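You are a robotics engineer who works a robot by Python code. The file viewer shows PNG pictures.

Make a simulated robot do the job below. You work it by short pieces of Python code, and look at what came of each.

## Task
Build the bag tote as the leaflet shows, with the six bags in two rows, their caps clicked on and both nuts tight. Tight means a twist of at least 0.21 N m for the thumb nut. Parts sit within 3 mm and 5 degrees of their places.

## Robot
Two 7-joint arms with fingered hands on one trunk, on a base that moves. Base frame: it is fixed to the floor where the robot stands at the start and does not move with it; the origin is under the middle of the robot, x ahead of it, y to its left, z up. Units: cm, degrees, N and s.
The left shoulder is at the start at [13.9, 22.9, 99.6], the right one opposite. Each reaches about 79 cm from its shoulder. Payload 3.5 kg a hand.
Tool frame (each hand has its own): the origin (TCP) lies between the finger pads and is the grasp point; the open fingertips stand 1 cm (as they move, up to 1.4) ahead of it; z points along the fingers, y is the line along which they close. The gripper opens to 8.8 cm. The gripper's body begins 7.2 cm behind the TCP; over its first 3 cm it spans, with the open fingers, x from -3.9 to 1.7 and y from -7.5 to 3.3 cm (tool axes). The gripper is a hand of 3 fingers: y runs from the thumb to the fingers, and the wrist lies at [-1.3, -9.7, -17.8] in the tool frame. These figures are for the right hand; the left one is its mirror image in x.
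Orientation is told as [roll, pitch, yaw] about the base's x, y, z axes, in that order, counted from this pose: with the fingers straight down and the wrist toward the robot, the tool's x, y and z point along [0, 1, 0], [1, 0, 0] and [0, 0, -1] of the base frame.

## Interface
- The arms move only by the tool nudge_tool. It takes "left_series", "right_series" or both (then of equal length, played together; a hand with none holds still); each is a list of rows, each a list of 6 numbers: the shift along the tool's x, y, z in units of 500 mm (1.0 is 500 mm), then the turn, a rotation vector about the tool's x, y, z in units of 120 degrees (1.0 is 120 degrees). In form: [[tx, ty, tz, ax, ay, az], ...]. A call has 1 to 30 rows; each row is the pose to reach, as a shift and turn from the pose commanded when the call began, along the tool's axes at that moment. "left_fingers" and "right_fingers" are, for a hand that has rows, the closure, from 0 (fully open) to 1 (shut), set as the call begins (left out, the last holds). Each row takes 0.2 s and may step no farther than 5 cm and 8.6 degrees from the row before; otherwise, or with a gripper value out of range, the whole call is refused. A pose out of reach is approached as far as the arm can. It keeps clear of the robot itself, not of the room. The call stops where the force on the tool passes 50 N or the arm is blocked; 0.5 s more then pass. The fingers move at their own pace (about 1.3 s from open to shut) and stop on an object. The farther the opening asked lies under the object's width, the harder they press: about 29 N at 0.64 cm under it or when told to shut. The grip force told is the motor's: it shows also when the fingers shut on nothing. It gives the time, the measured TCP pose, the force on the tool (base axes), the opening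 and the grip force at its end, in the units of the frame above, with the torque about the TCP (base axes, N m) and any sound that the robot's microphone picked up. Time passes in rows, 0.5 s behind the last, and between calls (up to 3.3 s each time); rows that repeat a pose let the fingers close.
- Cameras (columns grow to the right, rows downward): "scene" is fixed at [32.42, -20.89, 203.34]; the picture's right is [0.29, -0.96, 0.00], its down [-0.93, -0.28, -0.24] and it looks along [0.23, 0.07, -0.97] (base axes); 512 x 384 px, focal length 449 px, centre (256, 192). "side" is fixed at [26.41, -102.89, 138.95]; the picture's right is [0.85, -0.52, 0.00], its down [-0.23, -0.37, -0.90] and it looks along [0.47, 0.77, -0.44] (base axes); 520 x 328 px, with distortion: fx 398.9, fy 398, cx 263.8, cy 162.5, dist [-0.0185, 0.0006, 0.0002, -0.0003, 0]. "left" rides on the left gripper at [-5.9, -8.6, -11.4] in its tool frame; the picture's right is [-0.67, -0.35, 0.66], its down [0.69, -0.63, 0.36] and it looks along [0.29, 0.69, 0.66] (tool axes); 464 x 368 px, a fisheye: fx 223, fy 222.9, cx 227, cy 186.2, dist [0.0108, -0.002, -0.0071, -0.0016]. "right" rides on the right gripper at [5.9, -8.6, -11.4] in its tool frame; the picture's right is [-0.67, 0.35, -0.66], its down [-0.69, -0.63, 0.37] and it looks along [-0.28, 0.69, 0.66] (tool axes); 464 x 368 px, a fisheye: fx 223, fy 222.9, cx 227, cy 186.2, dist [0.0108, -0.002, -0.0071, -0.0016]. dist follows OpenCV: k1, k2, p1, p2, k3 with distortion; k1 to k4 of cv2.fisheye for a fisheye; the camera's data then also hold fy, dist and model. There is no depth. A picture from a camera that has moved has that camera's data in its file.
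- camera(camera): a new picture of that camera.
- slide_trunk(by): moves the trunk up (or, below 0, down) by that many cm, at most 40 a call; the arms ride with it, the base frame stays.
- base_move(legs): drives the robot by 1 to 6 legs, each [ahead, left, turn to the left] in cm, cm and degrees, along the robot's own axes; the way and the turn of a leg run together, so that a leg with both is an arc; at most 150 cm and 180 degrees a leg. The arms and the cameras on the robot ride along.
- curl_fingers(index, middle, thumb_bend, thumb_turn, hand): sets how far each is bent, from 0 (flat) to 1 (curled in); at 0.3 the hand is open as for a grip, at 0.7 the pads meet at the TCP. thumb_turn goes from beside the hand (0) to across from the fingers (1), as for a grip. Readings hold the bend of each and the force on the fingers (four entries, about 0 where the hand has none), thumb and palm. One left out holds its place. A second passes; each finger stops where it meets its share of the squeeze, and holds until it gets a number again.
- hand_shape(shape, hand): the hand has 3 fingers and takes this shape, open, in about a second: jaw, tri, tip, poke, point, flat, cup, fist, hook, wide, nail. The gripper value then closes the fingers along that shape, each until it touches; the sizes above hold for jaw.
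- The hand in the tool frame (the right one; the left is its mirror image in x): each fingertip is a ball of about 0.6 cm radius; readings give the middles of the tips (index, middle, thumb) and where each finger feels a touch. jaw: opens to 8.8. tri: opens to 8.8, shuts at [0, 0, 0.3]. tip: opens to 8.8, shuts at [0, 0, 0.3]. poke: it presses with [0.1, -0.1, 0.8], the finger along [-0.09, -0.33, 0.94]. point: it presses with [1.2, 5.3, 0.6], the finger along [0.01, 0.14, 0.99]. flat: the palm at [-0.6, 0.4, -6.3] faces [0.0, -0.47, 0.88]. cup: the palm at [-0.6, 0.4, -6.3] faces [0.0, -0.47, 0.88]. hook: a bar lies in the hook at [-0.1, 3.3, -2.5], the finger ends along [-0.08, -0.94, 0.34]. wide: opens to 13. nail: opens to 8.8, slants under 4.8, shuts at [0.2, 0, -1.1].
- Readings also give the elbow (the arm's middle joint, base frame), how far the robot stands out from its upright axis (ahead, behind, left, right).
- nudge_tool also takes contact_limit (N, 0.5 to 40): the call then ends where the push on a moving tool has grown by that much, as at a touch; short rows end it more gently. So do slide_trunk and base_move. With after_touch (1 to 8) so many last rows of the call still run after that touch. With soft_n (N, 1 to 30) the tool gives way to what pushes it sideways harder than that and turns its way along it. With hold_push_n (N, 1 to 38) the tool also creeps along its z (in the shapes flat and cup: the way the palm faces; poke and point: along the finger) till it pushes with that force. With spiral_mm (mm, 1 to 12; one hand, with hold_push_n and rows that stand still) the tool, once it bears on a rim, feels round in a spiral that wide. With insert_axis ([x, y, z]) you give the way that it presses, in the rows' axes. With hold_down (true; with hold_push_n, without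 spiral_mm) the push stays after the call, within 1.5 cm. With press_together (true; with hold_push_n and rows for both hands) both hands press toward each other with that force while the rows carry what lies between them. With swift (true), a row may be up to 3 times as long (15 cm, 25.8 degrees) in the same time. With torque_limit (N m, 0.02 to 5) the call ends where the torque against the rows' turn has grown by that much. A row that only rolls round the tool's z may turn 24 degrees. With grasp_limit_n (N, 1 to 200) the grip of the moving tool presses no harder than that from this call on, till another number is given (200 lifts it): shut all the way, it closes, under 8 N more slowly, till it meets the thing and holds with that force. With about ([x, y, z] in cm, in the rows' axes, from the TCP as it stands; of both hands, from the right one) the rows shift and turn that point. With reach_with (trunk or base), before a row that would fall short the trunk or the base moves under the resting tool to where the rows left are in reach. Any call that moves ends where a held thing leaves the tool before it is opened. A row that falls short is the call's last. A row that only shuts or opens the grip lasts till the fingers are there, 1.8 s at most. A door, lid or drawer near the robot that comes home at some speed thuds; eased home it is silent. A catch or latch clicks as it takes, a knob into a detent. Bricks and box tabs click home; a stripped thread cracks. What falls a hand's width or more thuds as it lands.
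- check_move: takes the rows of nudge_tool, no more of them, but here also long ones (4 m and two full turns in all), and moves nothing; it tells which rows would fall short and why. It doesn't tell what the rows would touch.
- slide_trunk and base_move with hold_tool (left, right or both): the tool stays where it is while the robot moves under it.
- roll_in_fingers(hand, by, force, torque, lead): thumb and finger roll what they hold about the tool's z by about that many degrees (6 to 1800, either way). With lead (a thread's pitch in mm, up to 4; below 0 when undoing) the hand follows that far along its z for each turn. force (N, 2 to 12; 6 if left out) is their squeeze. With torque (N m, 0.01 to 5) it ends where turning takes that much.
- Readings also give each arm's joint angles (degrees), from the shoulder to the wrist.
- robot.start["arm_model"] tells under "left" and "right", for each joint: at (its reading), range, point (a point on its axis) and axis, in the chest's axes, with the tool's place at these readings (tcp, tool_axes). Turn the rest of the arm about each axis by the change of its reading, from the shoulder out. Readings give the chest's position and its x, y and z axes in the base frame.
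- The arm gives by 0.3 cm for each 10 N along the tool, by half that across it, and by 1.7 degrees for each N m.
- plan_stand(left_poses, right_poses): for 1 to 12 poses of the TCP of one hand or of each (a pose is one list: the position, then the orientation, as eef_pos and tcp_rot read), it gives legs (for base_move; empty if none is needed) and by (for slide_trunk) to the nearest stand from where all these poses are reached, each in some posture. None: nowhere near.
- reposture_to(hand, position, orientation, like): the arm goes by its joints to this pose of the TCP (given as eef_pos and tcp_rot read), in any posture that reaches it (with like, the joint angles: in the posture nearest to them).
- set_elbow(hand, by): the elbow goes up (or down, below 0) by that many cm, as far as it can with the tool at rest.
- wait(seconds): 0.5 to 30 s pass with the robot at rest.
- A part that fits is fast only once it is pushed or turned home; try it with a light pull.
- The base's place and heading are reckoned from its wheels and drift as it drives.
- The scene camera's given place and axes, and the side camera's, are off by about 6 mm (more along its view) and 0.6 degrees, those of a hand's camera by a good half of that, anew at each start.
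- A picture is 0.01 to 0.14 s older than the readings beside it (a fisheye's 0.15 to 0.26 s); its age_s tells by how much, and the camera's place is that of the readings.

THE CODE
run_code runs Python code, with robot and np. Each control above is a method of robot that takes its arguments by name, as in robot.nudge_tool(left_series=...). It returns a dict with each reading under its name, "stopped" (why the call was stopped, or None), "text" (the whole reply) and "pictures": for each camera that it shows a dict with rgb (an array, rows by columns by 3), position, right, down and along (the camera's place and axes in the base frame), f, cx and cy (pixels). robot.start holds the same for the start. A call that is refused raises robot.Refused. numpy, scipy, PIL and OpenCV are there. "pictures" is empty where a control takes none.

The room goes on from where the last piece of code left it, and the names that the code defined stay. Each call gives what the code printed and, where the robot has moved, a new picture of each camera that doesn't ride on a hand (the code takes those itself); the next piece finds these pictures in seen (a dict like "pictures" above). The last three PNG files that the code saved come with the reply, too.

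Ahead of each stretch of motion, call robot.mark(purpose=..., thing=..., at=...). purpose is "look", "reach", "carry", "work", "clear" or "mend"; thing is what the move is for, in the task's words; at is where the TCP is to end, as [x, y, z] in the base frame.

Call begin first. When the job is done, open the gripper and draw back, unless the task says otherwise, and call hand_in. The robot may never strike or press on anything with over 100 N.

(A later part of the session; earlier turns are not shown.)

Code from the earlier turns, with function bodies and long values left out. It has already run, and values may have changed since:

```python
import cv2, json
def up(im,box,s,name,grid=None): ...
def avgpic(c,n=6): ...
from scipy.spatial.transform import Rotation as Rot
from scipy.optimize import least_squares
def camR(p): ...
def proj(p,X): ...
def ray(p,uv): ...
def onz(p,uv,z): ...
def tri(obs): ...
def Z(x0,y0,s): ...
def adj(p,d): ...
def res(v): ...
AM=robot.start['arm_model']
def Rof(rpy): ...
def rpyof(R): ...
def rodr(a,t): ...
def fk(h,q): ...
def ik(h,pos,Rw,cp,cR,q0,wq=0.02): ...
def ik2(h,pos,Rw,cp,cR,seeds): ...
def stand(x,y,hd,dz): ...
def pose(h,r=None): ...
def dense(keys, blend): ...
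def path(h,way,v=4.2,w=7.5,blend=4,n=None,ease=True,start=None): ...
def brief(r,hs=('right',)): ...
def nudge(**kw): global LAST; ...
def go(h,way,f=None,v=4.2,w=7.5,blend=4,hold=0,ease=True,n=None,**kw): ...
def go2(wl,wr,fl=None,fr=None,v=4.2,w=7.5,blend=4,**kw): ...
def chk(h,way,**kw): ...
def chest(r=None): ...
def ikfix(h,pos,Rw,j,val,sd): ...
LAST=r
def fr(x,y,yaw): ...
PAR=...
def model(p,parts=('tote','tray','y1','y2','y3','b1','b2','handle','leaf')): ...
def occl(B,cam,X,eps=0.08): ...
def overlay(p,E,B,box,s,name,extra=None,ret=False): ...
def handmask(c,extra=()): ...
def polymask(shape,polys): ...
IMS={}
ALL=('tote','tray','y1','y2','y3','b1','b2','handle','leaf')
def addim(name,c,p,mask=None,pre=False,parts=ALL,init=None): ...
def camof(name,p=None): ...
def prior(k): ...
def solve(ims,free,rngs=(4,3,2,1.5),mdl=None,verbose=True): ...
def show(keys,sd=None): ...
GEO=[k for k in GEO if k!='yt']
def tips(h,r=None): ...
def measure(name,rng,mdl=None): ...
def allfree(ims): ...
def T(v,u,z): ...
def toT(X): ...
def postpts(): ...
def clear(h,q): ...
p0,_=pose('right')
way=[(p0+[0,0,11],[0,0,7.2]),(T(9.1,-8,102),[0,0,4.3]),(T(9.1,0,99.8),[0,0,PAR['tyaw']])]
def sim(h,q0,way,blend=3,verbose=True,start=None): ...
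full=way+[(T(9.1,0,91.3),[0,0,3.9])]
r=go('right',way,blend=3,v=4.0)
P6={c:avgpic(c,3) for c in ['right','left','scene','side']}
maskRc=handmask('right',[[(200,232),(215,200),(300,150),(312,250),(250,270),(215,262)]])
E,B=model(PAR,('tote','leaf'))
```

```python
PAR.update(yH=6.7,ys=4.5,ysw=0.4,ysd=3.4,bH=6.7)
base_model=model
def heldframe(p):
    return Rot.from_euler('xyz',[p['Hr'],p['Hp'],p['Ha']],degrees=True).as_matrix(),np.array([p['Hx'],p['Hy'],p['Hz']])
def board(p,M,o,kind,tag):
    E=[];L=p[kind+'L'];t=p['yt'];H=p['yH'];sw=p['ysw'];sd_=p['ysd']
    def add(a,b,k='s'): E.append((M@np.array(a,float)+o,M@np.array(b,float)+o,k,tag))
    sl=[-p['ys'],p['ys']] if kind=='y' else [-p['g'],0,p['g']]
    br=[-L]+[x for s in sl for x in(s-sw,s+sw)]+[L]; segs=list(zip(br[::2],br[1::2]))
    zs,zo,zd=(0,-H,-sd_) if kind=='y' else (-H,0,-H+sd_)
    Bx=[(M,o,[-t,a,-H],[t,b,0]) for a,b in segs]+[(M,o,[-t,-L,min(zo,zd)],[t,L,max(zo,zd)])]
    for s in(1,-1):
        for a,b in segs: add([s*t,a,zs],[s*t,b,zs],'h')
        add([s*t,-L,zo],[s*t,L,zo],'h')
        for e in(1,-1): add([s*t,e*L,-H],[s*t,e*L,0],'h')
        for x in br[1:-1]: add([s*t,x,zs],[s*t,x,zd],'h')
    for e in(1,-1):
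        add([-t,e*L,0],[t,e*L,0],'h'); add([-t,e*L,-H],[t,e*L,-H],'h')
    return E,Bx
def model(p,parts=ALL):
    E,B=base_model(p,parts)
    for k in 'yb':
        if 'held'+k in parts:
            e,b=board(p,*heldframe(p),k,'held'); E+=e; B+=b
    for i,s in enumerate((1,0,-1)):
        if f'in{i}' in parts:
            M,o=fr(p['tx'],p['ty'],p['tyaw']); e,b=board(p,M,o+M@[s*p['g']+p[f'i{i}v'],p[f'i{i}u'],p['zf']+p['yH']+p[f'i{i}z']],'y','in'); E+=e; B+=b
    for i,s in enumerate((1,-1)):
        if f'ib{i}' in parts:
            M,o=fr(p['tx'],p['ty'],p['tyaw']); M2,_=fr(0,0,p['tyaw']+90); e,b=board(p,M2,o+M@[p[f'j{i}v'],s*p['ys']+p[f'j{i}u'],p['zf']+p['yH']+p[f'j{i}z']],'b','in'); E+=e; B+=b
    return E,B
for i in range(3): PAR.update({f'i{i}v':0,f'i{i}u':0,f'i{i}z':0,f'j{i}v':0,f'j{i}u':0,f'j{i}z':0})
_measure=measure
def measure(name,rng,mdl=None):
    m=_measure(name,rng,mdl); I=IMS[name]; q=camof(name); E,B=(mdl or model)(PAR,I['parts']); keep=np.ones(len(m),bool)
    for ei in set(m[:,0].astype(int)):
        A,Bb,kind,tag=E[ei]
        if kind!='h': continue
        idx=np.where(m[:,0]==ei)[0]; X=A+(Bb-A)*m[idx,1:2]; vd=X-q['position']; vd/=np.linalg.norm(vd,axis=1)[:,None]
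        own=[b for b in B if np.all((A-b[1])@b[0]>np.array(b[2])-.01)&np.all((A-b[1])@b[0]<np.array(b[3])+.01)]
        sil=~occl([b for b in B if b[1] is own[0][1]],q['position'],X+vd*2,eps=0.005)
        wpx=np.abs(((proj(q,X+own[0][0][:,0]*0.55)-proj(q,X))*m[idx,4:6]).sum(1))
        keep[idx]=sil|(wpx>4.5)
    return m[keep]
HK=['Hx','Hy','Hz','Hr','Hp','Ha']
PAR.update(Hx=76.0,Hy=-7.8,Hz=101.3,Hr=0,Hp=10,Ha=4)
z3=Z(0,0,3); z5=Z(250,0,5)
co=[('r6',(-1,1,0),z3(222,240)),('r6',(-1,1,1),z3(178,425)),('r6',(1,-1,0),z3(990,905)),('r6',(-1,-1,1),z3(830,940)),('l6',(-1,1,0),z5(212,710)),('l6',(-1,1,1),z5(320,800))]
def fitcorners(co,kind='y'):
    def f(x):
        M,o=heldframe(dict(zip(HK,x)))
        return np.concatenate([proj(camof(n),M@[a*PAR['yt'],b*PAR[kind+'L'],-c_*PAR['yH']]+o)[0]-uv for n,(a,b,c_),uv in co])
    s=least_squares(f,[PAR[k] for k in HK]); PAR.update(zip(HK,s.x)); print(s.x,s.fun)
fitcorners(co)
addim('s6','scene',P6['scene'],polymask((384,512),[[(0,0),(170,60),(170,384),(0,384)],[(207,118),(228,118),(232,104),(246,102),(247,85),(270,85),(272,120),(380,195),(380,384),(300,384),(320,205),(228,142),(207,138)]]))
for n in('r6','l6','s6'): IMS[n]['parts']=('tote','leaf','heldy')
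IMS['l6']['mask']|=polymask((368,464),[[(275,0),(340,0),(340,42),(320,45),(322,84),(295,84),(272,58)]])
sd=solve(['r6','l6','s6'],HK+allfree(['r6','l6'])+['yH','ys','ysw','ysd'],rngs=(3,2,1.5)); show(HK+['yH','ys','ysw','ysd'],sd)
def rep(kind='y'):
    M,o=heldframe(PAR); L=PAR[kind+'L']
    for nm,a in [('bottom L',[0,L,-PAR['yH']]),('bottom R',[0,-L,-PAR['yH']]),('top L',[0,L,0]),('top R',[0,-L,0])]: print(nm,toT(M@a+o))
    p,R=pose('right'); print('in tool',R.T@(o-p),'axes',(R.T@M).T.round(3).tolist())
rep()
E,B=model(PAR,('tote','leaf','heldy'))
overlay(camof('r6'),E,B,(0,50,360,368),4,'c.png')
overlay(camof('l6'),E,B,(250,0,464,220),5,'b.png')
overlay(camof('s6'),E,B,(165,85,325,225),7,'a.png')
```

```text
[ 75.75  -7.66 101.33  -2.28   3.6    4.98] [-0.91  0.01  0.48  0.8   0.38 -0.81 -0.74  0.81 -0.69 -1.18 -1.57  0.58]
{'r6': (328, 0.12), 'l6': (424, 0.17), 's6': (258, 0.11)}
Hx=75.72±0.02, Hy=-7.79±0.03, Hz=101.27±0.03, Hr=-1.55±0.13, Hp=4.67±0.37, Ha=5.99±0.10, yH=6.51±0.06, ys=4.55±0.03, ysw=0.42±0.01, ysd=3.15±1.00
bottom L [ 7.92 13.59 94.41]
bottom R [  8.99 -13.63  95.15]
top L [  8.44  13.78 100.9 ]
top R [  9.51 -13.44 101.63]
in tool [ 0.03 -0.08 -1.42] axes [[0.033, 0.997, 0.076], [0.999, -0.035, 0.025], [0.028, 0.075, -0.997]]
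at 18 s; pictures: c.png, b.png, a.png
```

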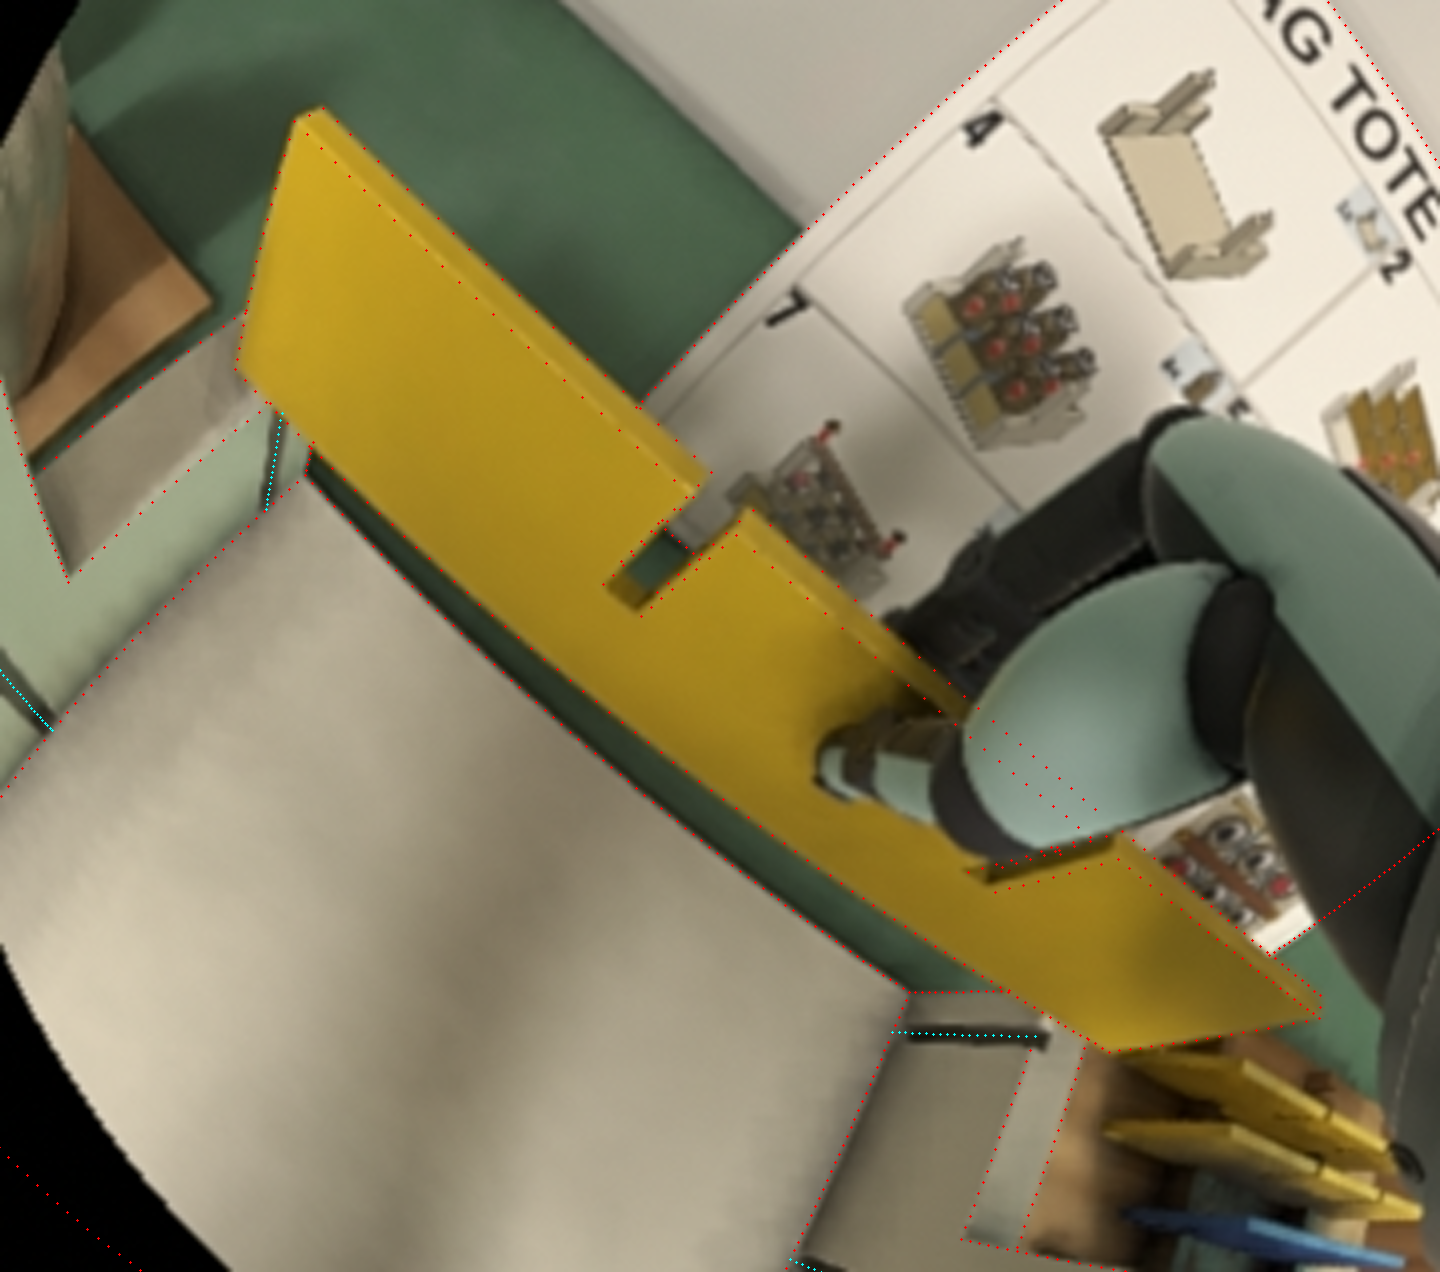

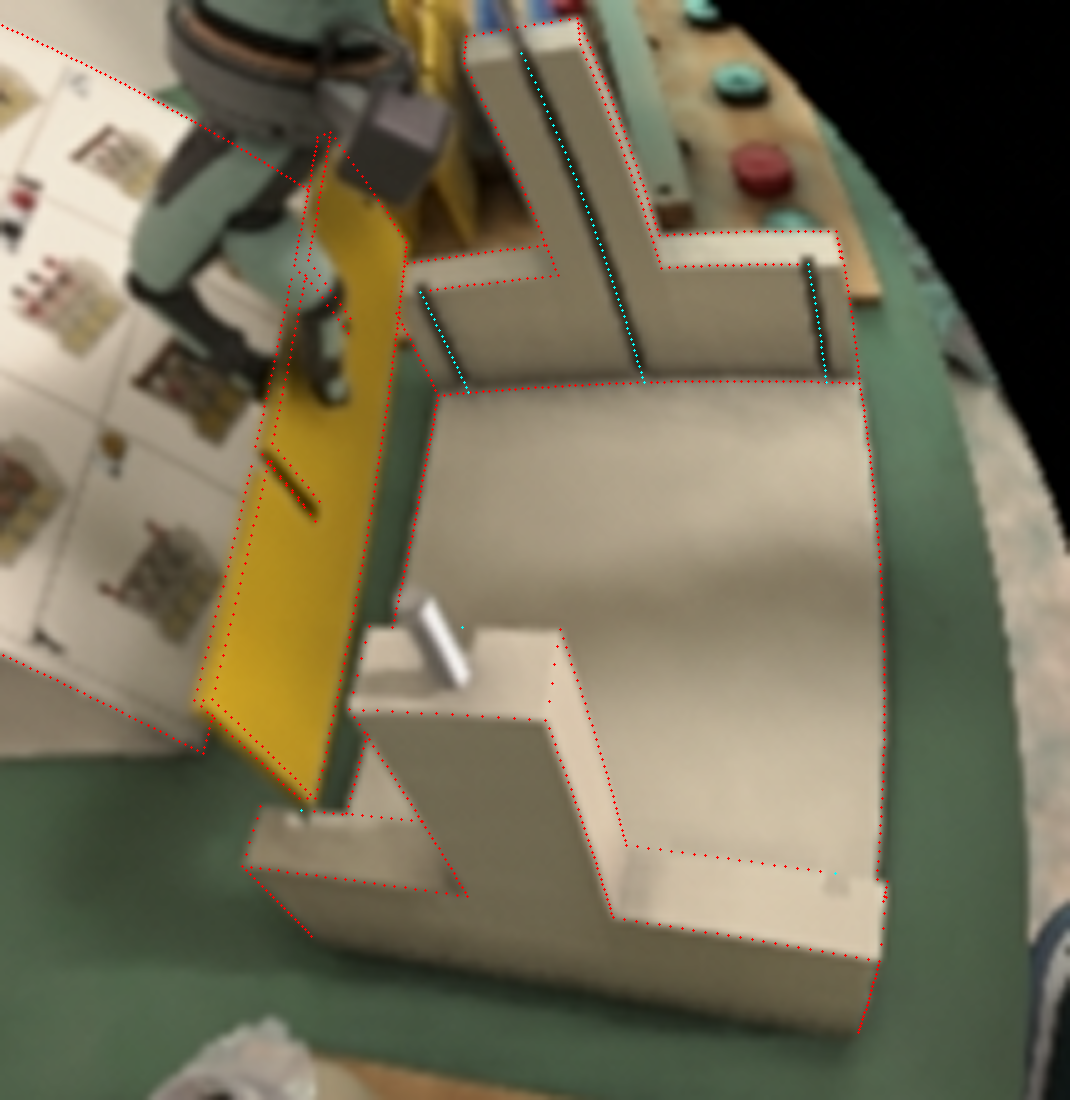

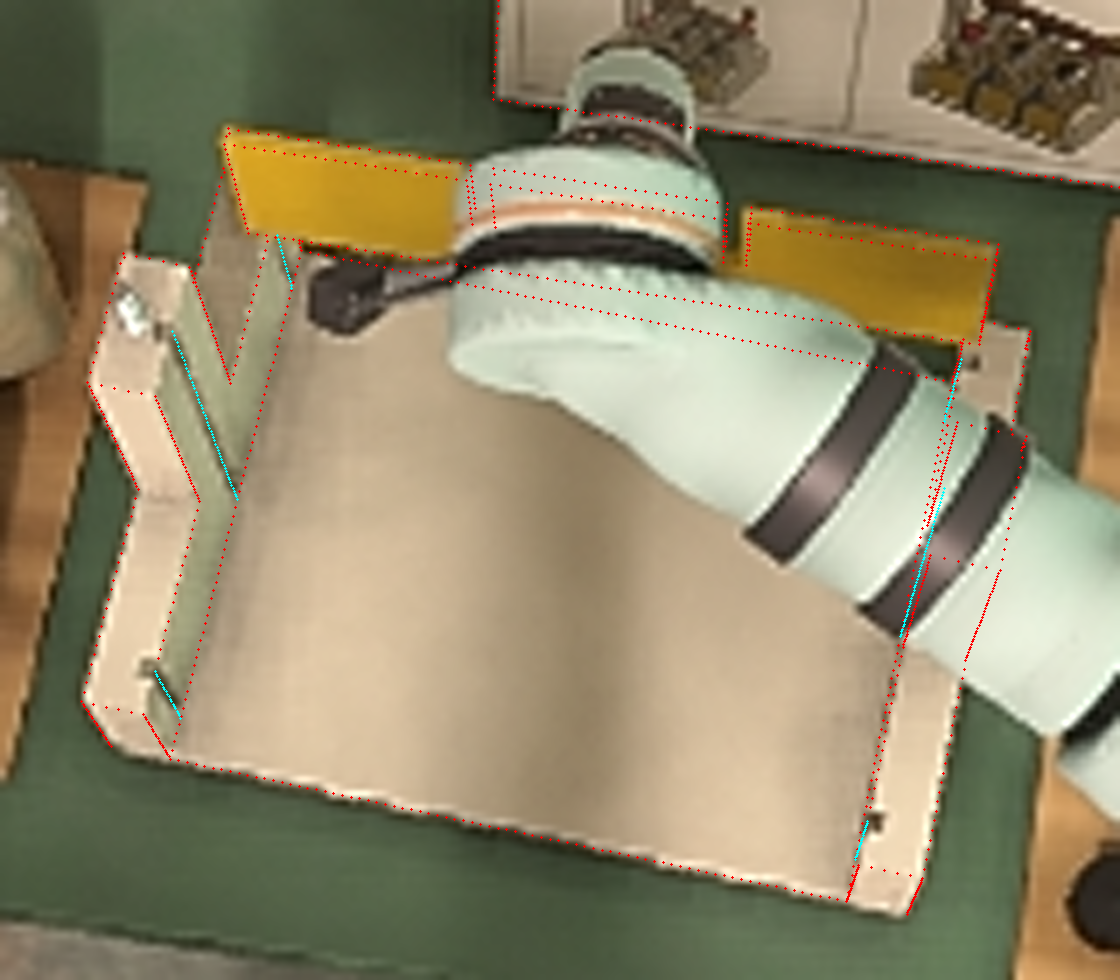

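```python
IMS['l6']['parts']=('tote','heldy'); IMS['s6']['parts']=('tote','heldy')
IMS['r5']['parts']=('tray','y1','y2','b2','leaf')
IMS['s6']['mask']|=polymask((384,512),[[(226,104),(270,104),(272,122),(330,150),(330,205),(226,142)]])
ims=list(IMS); G2=GEO+HK+['yH','ys','ysw']
sd=solve(ims,G2+allfree(ims),rngs=(2,1.5,1.5)); show(G2,sd)
for n in ims: print(n,np.array([PAR[f'{n}_{i}'] for i in range(6)]))
rep()
E,B=model(PAR,('tote','heldy'))
overlay(camof('l6'),E,B,(270,0,440,220),6,'b.png')
overlay(camof('r6'),E,B,(200,260,360,368),8,'c.png')
```

```text
{'sc': (621, 0.12), 'sd': (583, 0.12), 'l0': (482, 0.14), 'r0': (466, 0.13), 'l1': (501, 0.17), 'r1': (477, 0.19), 'l2': (521, 0.11), 'r2': (467, 0.11), 'r3': (464, 0.14), 'l4': (366, 0.13), 'r4': (408, 0.1), 'r5': (279, 0.11), 'r6': (328, 0.11), 'l6': (369, 0.13), 's6': (171, 0.13)}
tx=66.81±0.09, ty=-8.56±0.09, tyaw=3.70±0.06, zf=85.93±0.15, zl=92.60±0.15, zp=103.63±0.15, Li=13.20±0.01, Lo=15.52±0.02, Wd=10.66±0.01, wp=2.38±0.01, g=9.00±0.02, rx=73.73±0.11, ry=-48.26±0.11, ryaw=7.12±0.07, rz=85.45±0.15, rW=16.09±0.02, rL=21.03±0.02, yL=13.61±0.02, yz=92.45±0.15, bL=10.55±0.03, bz=92.43±0.15, y3x=87.22±0.11, y3y=-46.53±0.11, y3a=7.11±0.08, y2x=83.75±0.11, y2y=-47.00±0.11, y2a=7.13±0.07, y1x=80.27±0.11, y1y=-47.38±0.11, y1a=7.13±0.08, b2x=76.79±0.11, b2y=-47.86±0.11, b2a=7.22±0.11, b1x=73.33±0.11, b1y=-48.54±0.11, b1a=6.99±0.16, hx=68.20±0.11, hy=-48.87±0.12, ha=6.61±0.14, hz=87.93±0.15, hL=15.76±0.04, hw=1.36±0.02, l0x=85.41±0.10, l0y=-0.02±0.09, l0z=84.98±0.16, l1x=90.66±0.11, l1y=-41.85±0.10, l1z=85.11±0.16, l2x=105.49±0.12, l2y=-39.94±0.10, l2z=111.21±0.15, l3x=100.23±0.11, l3y=1.73±0.09, l3z=111.27±0.15, scene0=0.23±0.19, scene1=0.15±0.20, scene2=0.54±0.18, scene3=0.24±0.09, scene4=0.28±0.08, scene5=0.85±0.06, side0=-0.56±0.18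, side1=0.37±0.18, side2=-0.51±0.16, side3=-0.13±0.07, side4=0.14±0.07, side5=0.08±0.05, left0=0.30±0.12, left1=0.05±0.10, left2=-0.23±0.12, left3=-0.19±0.07, left4=0.17±0.06, left5=0.43±0.06, right0=0.10±0.12, right1=0.03±0.11, right2=-0.17±0.12, right3=-0.06±0.07, right4=-0.22±0.06, right5=0.25±0.06, dx=-0.43±0.05, dy=0.20±0.06, da=-0.26±0.06, yt=0.31±0.00, Hx=75.73±0.09, Hy=-7.79±0.10, Hz=101.29±0.15, Hr=-1.57±0.13, Hp=4.67±0.36, Ha=5.80±0.11, yH=6.51±0.06, ys=4.52±0.04, ysw=0.42±0.01
sc [0. 0. 0. 0. 0. 0.]
sd [0. 0. 0. 0. 0. 0.]
l0 [ 0.06 -0.04  0.09 -0.01 -0.03  0.02]
r0 [ 0.01 -0.06  0.02  0.11  0.    0.11]
l1 [-0.05  0.06 -0.1   0.01  0.04  0.04]
r1 [ 0.04  0.02 -0.06  0.08  0.15  0.06]
l2 [ 0.03 -0.02  0.06  0.04  0.01 -0.03]
r2 [-0.04 -0.01  0.06 -0.11 -0.05 -0.05]
r3 [ 0.03 -0.03  0.05 -0.05  0.01  0.01]
l4 [-0.06  0.03 -0.01 -0.02 -0.04  0.02]
r4 [-0.02  0.04 -0.02 -0.13 -0.04 -0.09]
r5 [ 0.03  0.02 -0.06 -0.   -0.04 -0.02]
r6 [-0.04  0.02  0.    0.1  -0.07  0.01]
l6 [ 0.02 -0.02 -0.05 -0.03  0.03 -0.01]
s6 [0. 0. 0. 0. 0. 0.]
bottom L [ 7.9  13.59 94.44]
bottom R [  8.95 -13.61  95.18]
top L [  8.42  13.79 100.92]
top R [  9.48 -13.41 101.66]
in tool [ 0.03 -0.08 -1.45] axes [[0.03, 0.997, 0.076], [0.999, -0.032, 0.026], [0.028, 0.075, -0.997]]
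at 18 s; pictures: b.png, c.png
```

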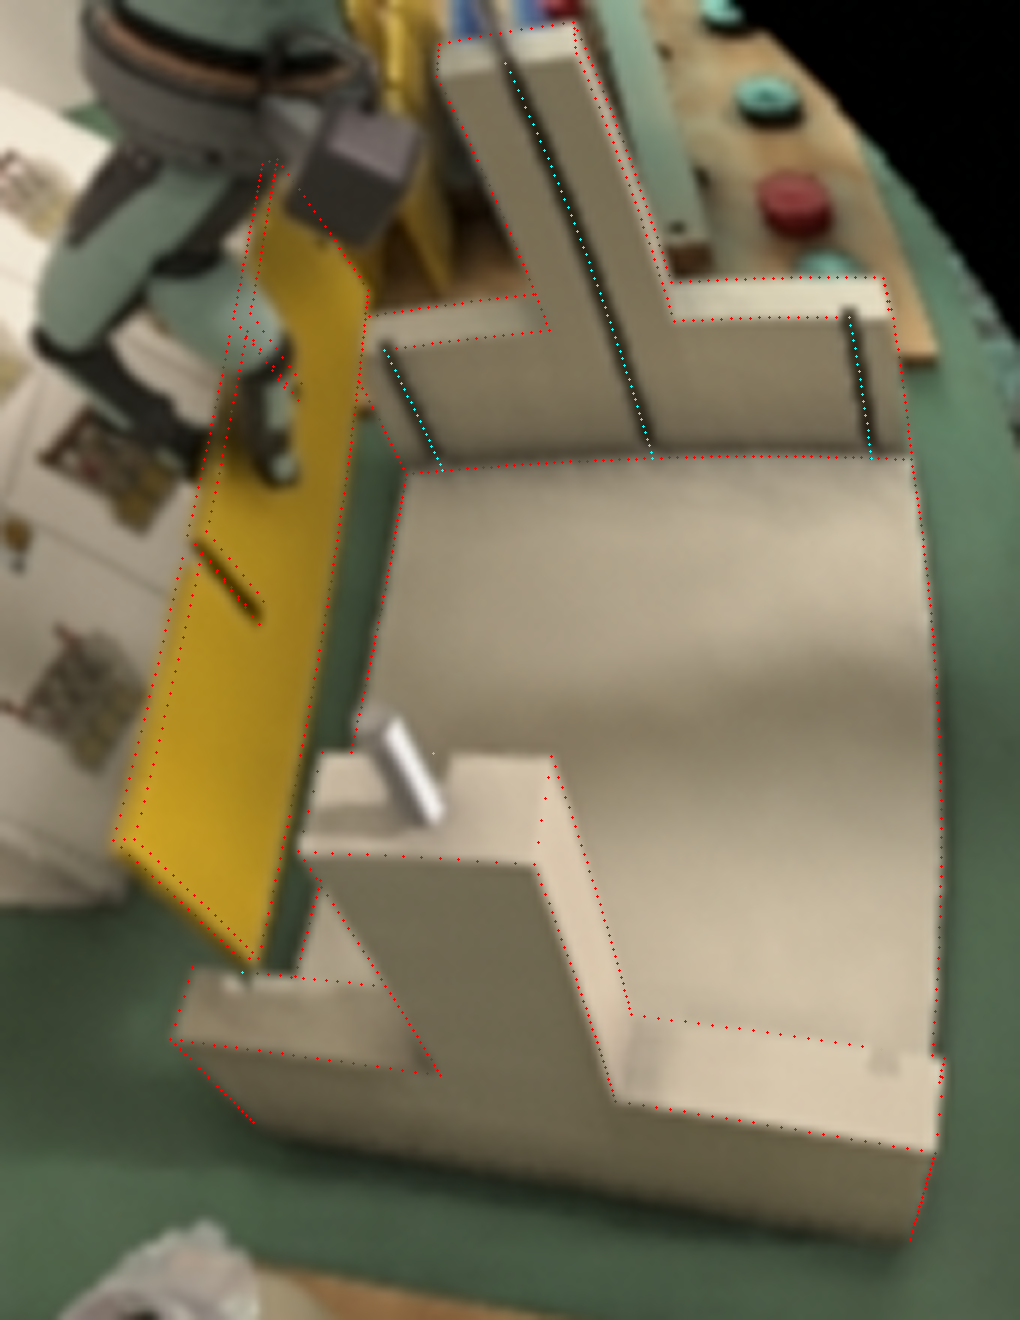

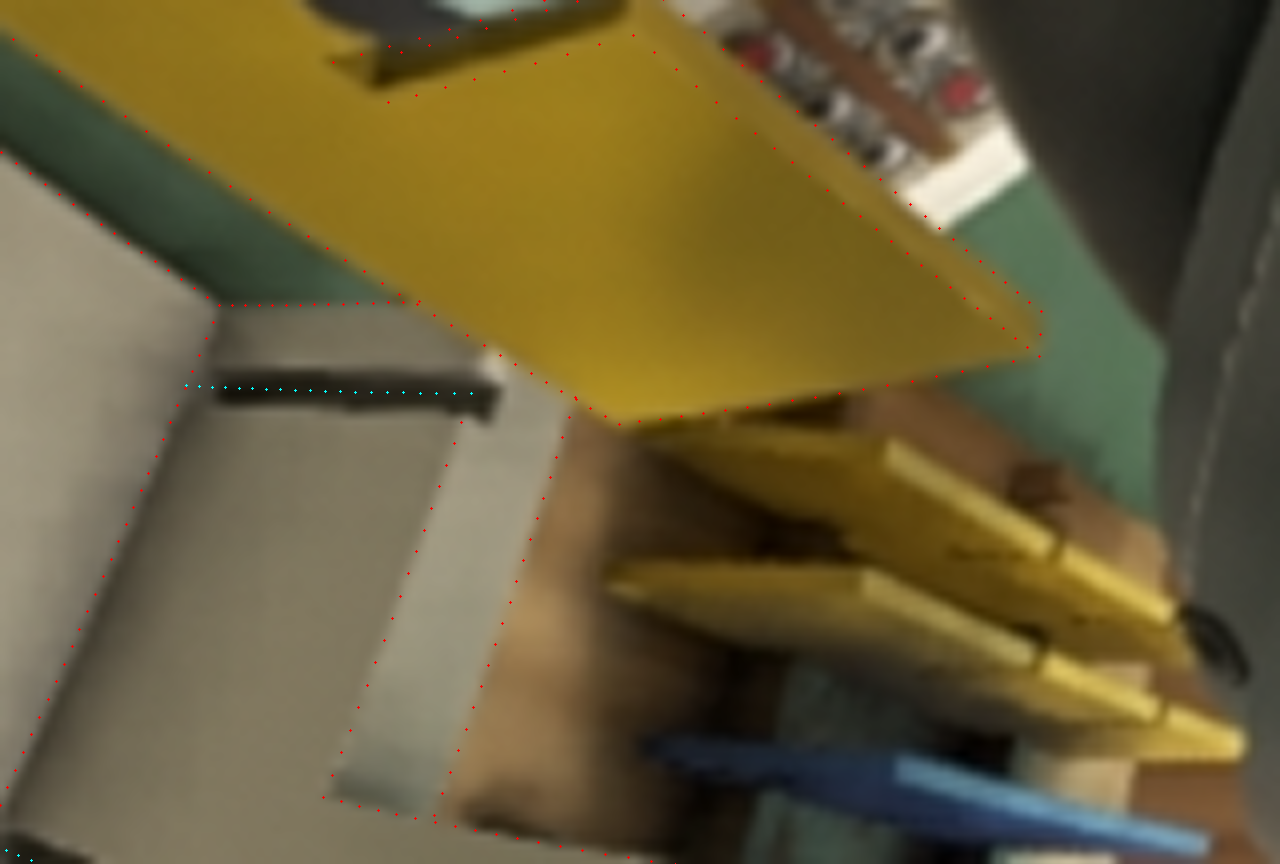

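```python
def toolfor(v,u,ztop,yaw=0,h='right',roll=0,pitch=0):
    M,o=heldframe(PAR); p,R=pose(h)
    Mt=Rot.from_euler('xyz',[roll,pitch,PAR['tyaw']+yaw],degrees=True).as_matrix(); D=Mt@M.T
    return T(v,u,ztop)+D@(p-o), D@R
def carryheld(before,h='right'):
    # move the held pose along with the tool
    p0,Ra=pose(h,before); p1,Rb=pose(h); M,o=heldframe(PAR); D=Rb@Ra.T
    o=p1+D@(o-p0); e=Rot.from_matrix(D@M).as_euler('xyz',degrees=True); PAR.update(zip(HK,[*o,*e]))
tp,tR=toolfor(9,0,PAR['zl']+0.4+PAR['yH']); print(tp,rpyof(tR))
sim('right',LAST['right_joint angles'],[(tp,tR),(tp-[0,0,7],tR)],blend=0)
robot.mark(purpose='carry',thing='yellow board to the far grooves',at=list(tp))
b4=LAST; r=go('right',[(tp,tR)],v=1.2,w=3); carryheld(b4); rep()
cnt=[10]
def look(parts,extra=(),kind='y',lmask=(),useleft=True,rngs=(2.5,1.5,1.5),rmask=None,totefree=False):
    cnt[0]+=1; a,b=f'r{cnt[0]}',f'l{cnt[0]}'
    addim(a,'right',avgpic('right',3),mask=maskRc if rmask is None else rmask,parts=parts+tuple(extra)); L=[a]
    if useleft:
        addim(b,'left',avgpic('left',3),parts=parts); L.append(b)
        I=IMS[b]; q=camof(b); p,R=pose('right'); m=np.zeros((368,464),np.uint8)
        for c_,rad in [((0,-1.5,0),1.2),((0,-2.5,-2.5),1.6),((0,-4,-5.5),2.2),((0,1.5,-.5),1.6),((0,3,-3),2.2),((-1,1,-7),3),((-1,-3,-9),3.5),((-1.3,-7,-13),4.5),((-1.3,-10,-18),5),((5.9,-8.6,-11.4),2.5),((3,-8,-12),2)]:
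            X=p+R@np.array(c_); d=np.linalg.norm(X-q['position']); u,v=proj(q,X)[0]; cv2.circle(m,(int(u),int(v)),int(rad/d*235),1,-1)
        I['mask']=I['mask']|(m>0)
    sd=solve(L,(HK if any(x.startswith('held') for x in parts) else [])+allfree(L)+(['tx','ty','tyaw'] if totefree else []),rngs=rngs); show(HK+['tx','ty','tyaw'],sd)
    for n in L: print(n,np.array([PAR[f'{n}_{i}'] for i in range(6)]))
    return L
L=look(('tote','heldy')); rep()
E,B=model(PAR,('tote','heldy'))
overlay(camof(L[1]),E,B,(270,0,440,220),6,'b.png')
overlay(camof(L[0]),E,B,(0,50,360,368),4,'c.png')
```

```text
[75.98 -7.96 98.07] [ 1.61 -4.32  1.88]
[  91.   27.  -65.   86.   72. -100.  106.] elbow [ 55.13 -36.94 105.94] min clear [ 7.6  5.  12.  12. ] margin 50
t=19.0 stopped=None
 right: pos [76.21, -8.08, 98.07] rot [1.4, -4.3, 1.8] F [-0.8, -0.9, -0.8] T [-0.01, 0.02, 0.01] w 0.0 grip 28.4 ff [19.8, 8.3, 0.0, 0.0, 28.2, 0.1] q [97.5, 28.2, -60.9, 85.6, 81.7, -106.2, 105.7]
  >> right joints allow a turn about the tool's z of: [70.0, -110.0]
bottom L [ 9.25 13.46 92.96]
bottom R [  9.2  -13.77  93.06]
top L [ 9.25 13.48 99.46]
top R [  9.2  -13.74  99.56]
in tool [ 0.03 -0.08 -1.45] axes [[0.03, 0.997, 0.076], [0.999, -0.032, 0.026], [0.028, 0.075, -0.997]]
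{'r11': (288, 0.18), 'l11': (334, 0.14)}
Hx=75.84±0.02, Hy=-8.05±0.02, Hz=99.64±0.02, Hr=0.12±0.10, Hp=0.26±0.18, Ha=4.07±0.08, tx=66.81, ty=-8.56, tyaw=3.70
r11 [-0.03 -0.05 -0.02  0.09 -0.25  0.13]
l11 [ 0.04 -0.03 -0.03 -0.05  0.04 -0.03]
bottom L [ 8.93 13.55 93.17]
bottom R [  9.1  -13.68  93.11]
top L [ 8.96 13.53 99.67]
top R [  9.13 -13.69  99.62]
in tool [ 0.08 -0.25 -1.6 ] axes [[0.038, 0.996, 0.08], [0.999, -0.039, 0.019], [0.022, 0.08, -0.997]]
at 19 s; pictures: scene, side, b.png, c.png
```

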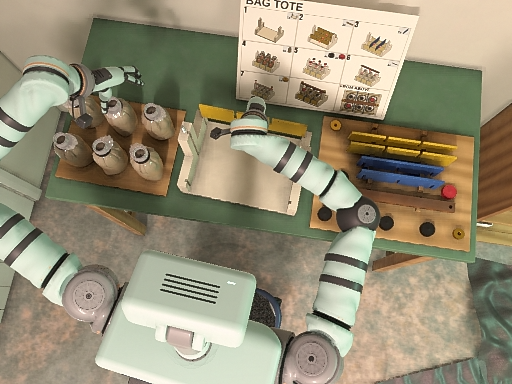

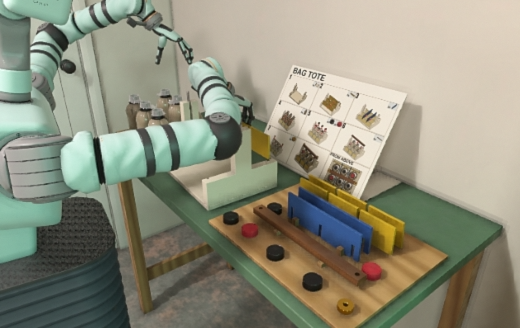

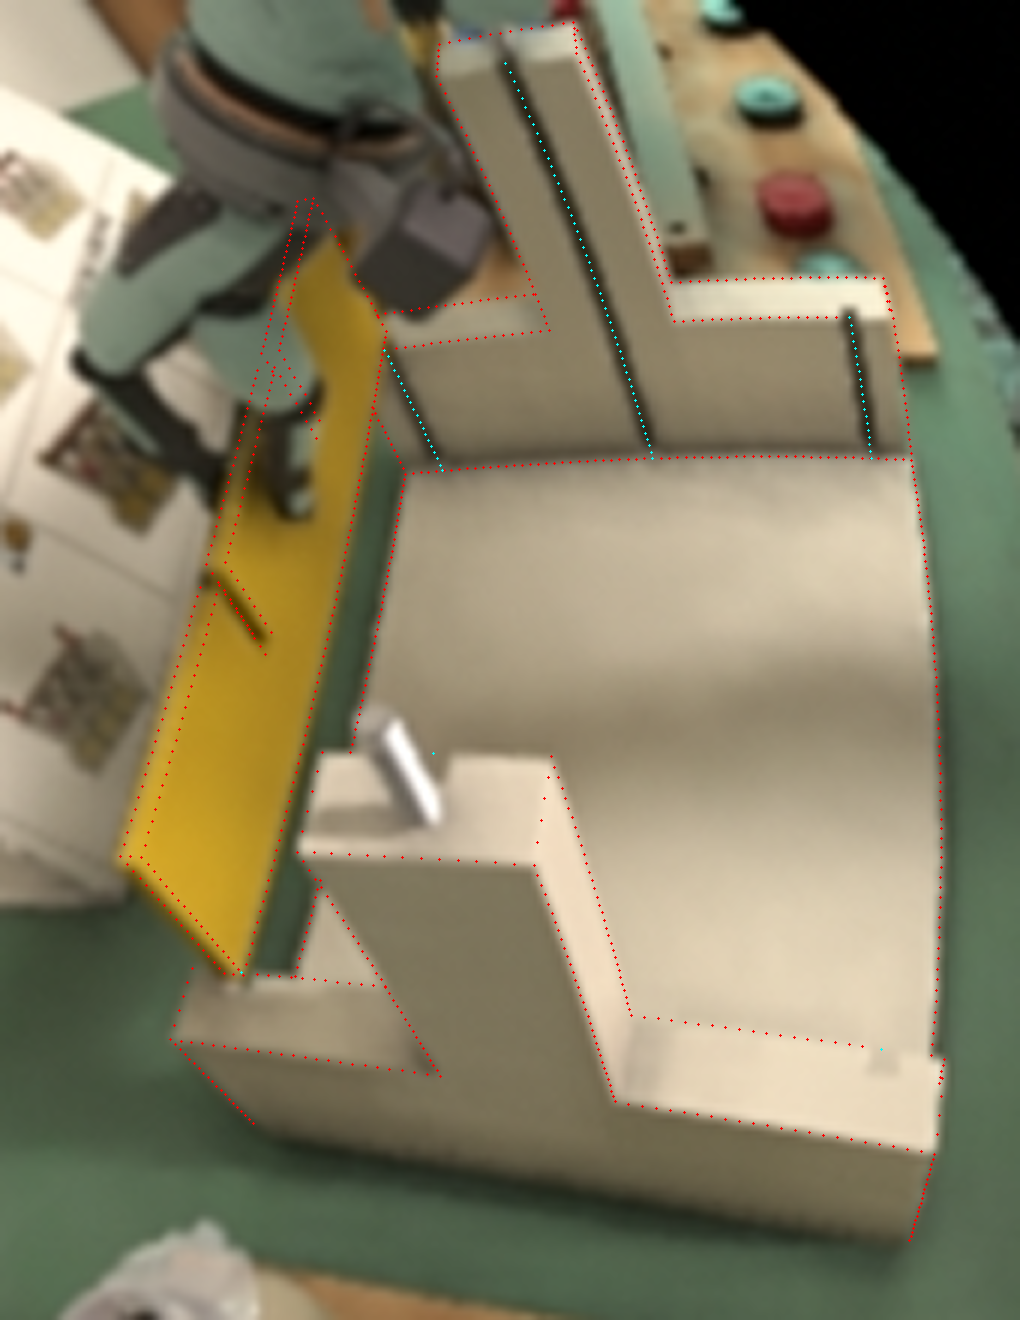

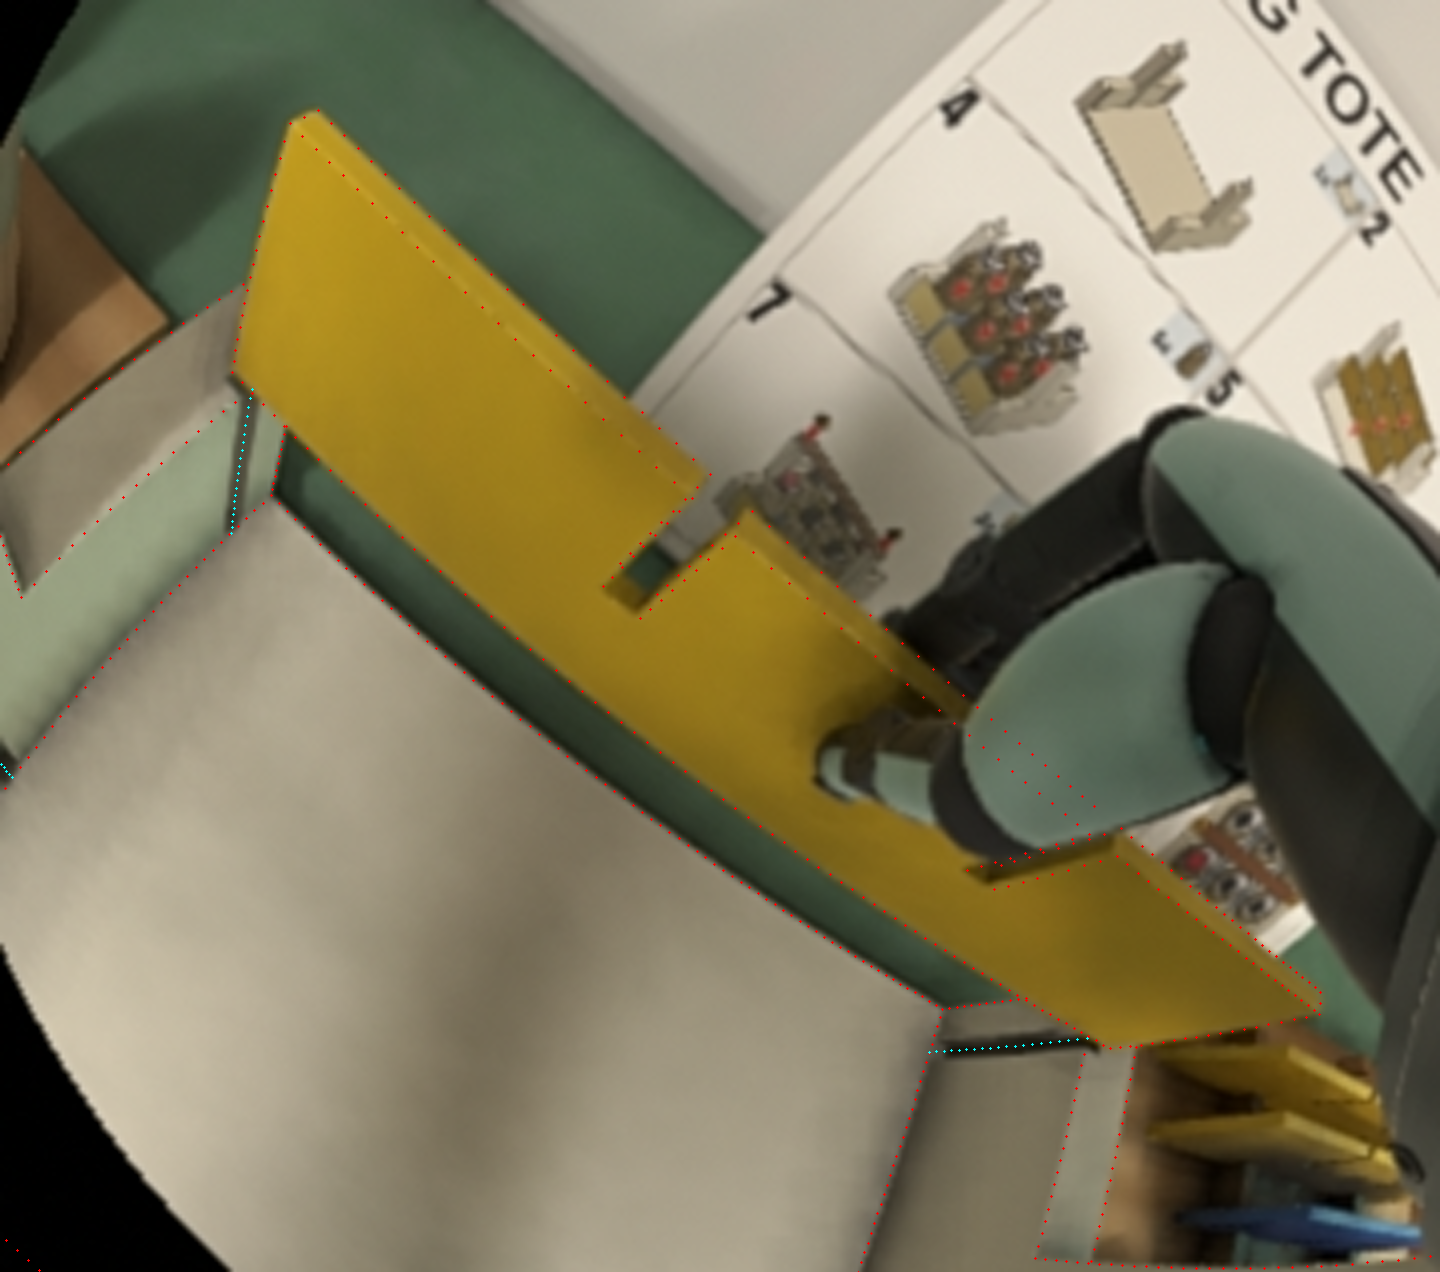

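```python
print(LAST['right_elbow'],clear('right',LAST['right_joint angles']))
robot.mark(purpose='carry',thing='yellow board into the far grooves (elbow clear of the post)',at=list(pose('right')[0]))
r=robot.set_elbow(hand='right',by=7); LAST=r; brief(r); print(r['right_elbow'],clear('right',r['right_joint angles']))
L=look(('tote','heldy')); rep()
tp,tR=pose('right'); sim('right',LAST['right_joint angles'],[(tp-[0,0,7],tR)],blend=0)
```

```text
[55.27, -36.75, 109.79] [10.5  8.7 14.1 13.5]
t=20.1 stopped=None
 right: pos [76.04, -8.13, 97.98] rot [1.4, -4.3, 1.8] F [0.8, 0.1, -0.4] T [0.04, 0.02, -0.02] w 0.0 grip 29.0 ff [21.2, 8.5, 0.1, 0.0, 29.7, 0.0] q [110.3, 32.7, -80.4, 85.6, 87.8, -89.4, 107.3]
[54.54, -37.27, 116.7] [14.  11.3 14.  13.4]
{'r12': (223, 0.33), 'l12': (320, 0.13)}
Hx=75.94±0.03, Hy=-8.16±0.03, Hz=99.69±0.03, Hr=1.85±0.12, Hp=1.50±0.30, Ha=5.99±0.10, tx=66.81, ty=-8.56, tyaw=3.70
r12 [-0.03 -0.08  0.05  0.26 -0.08  0.12]
l12 [-0.04 -0.03 -0.03 -0.01 -0.03 -0.04]
bottom L [ 8.43 13.6  93.63]
bottom R [  9.49 -13.59  92.75]
top L [  8.61  13.4  100.13]
top R [  9.67 -13.79  99.25]
in tool [ 0.01  0.03 -1.72] axes [[0.07, 0.992, 0.103], [0.997, -0.069, -0.013], [-0.006, 0.103, -0.995]]
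[104.  30. -84.  86.  79. -85. 110.] elbow [ 55.31 -36.74 112.71] min clear [10.4  7.  11.9 11.9] margin 53
at 20 s; pictures: scene, side
```

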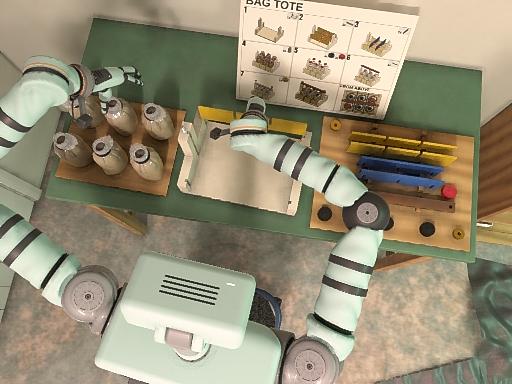

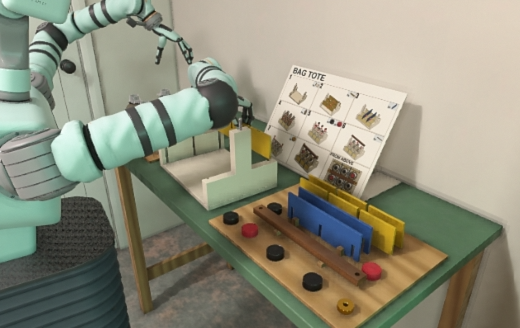

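```python
for n in L:
    for i in range(6): PAR[f'{n}_{i}']=0
sd=solve(L,HK+allfree(L),rngs=(6,4,3,2,1.5)); show(HK,sd); rep()
for n in L: print(n,np.array([PAR[f'{n}_{i}'] for i in range(6)]))
print(LAST['right_fingertips'],LAST.get('right_touch'))
E,B=model(PAR,('tote','heldy'))
overlay(camof(L[1]),E,B,(270,0,440,220),6,'b.png')
overlay(camof(L[0]),E,B,(0,50,360,368),4,'c.png')
```

```text
{'r12': (247, 0.25), 'l12': (329, 0.13)}
Hx=75.84±0.03, Hy=-8.20±0.02, Hz=99.84±0.03, Hr=2.40±0.12, Hp=1.59±0.24, Ha=6.49±0.09
bottom L [ 8.2  13.63 93.92]
bottom R [  9.49 -13.55  92.78]
top L [  8.39  13.36 100.41]
top R [  9.68 -13.81  99.27]
in tool [-0.01 -0.06 -1.87] axes [[0.079, 0.991, 0.104], [0.997, -0.077, -0.023], [-0.015, 0.106, -0.994]]
r12 [-0.01 -0.11  0.01  0.27 -0.11  0.15]
l12 [-0.04 -0.02 -0.02 -0.01 -0.02 -0.04]
[[0.45, 0.39, 0.48], [-0.65, 0.48, 0.32], [-0.05, -0.78, 0.19]] [[0.54, 0.11, 0.28], [-0.7, 0.19, 0.11], [-0.04, -0.44, 0.37]]
at 20 s; pictures: b.png, c.png
```

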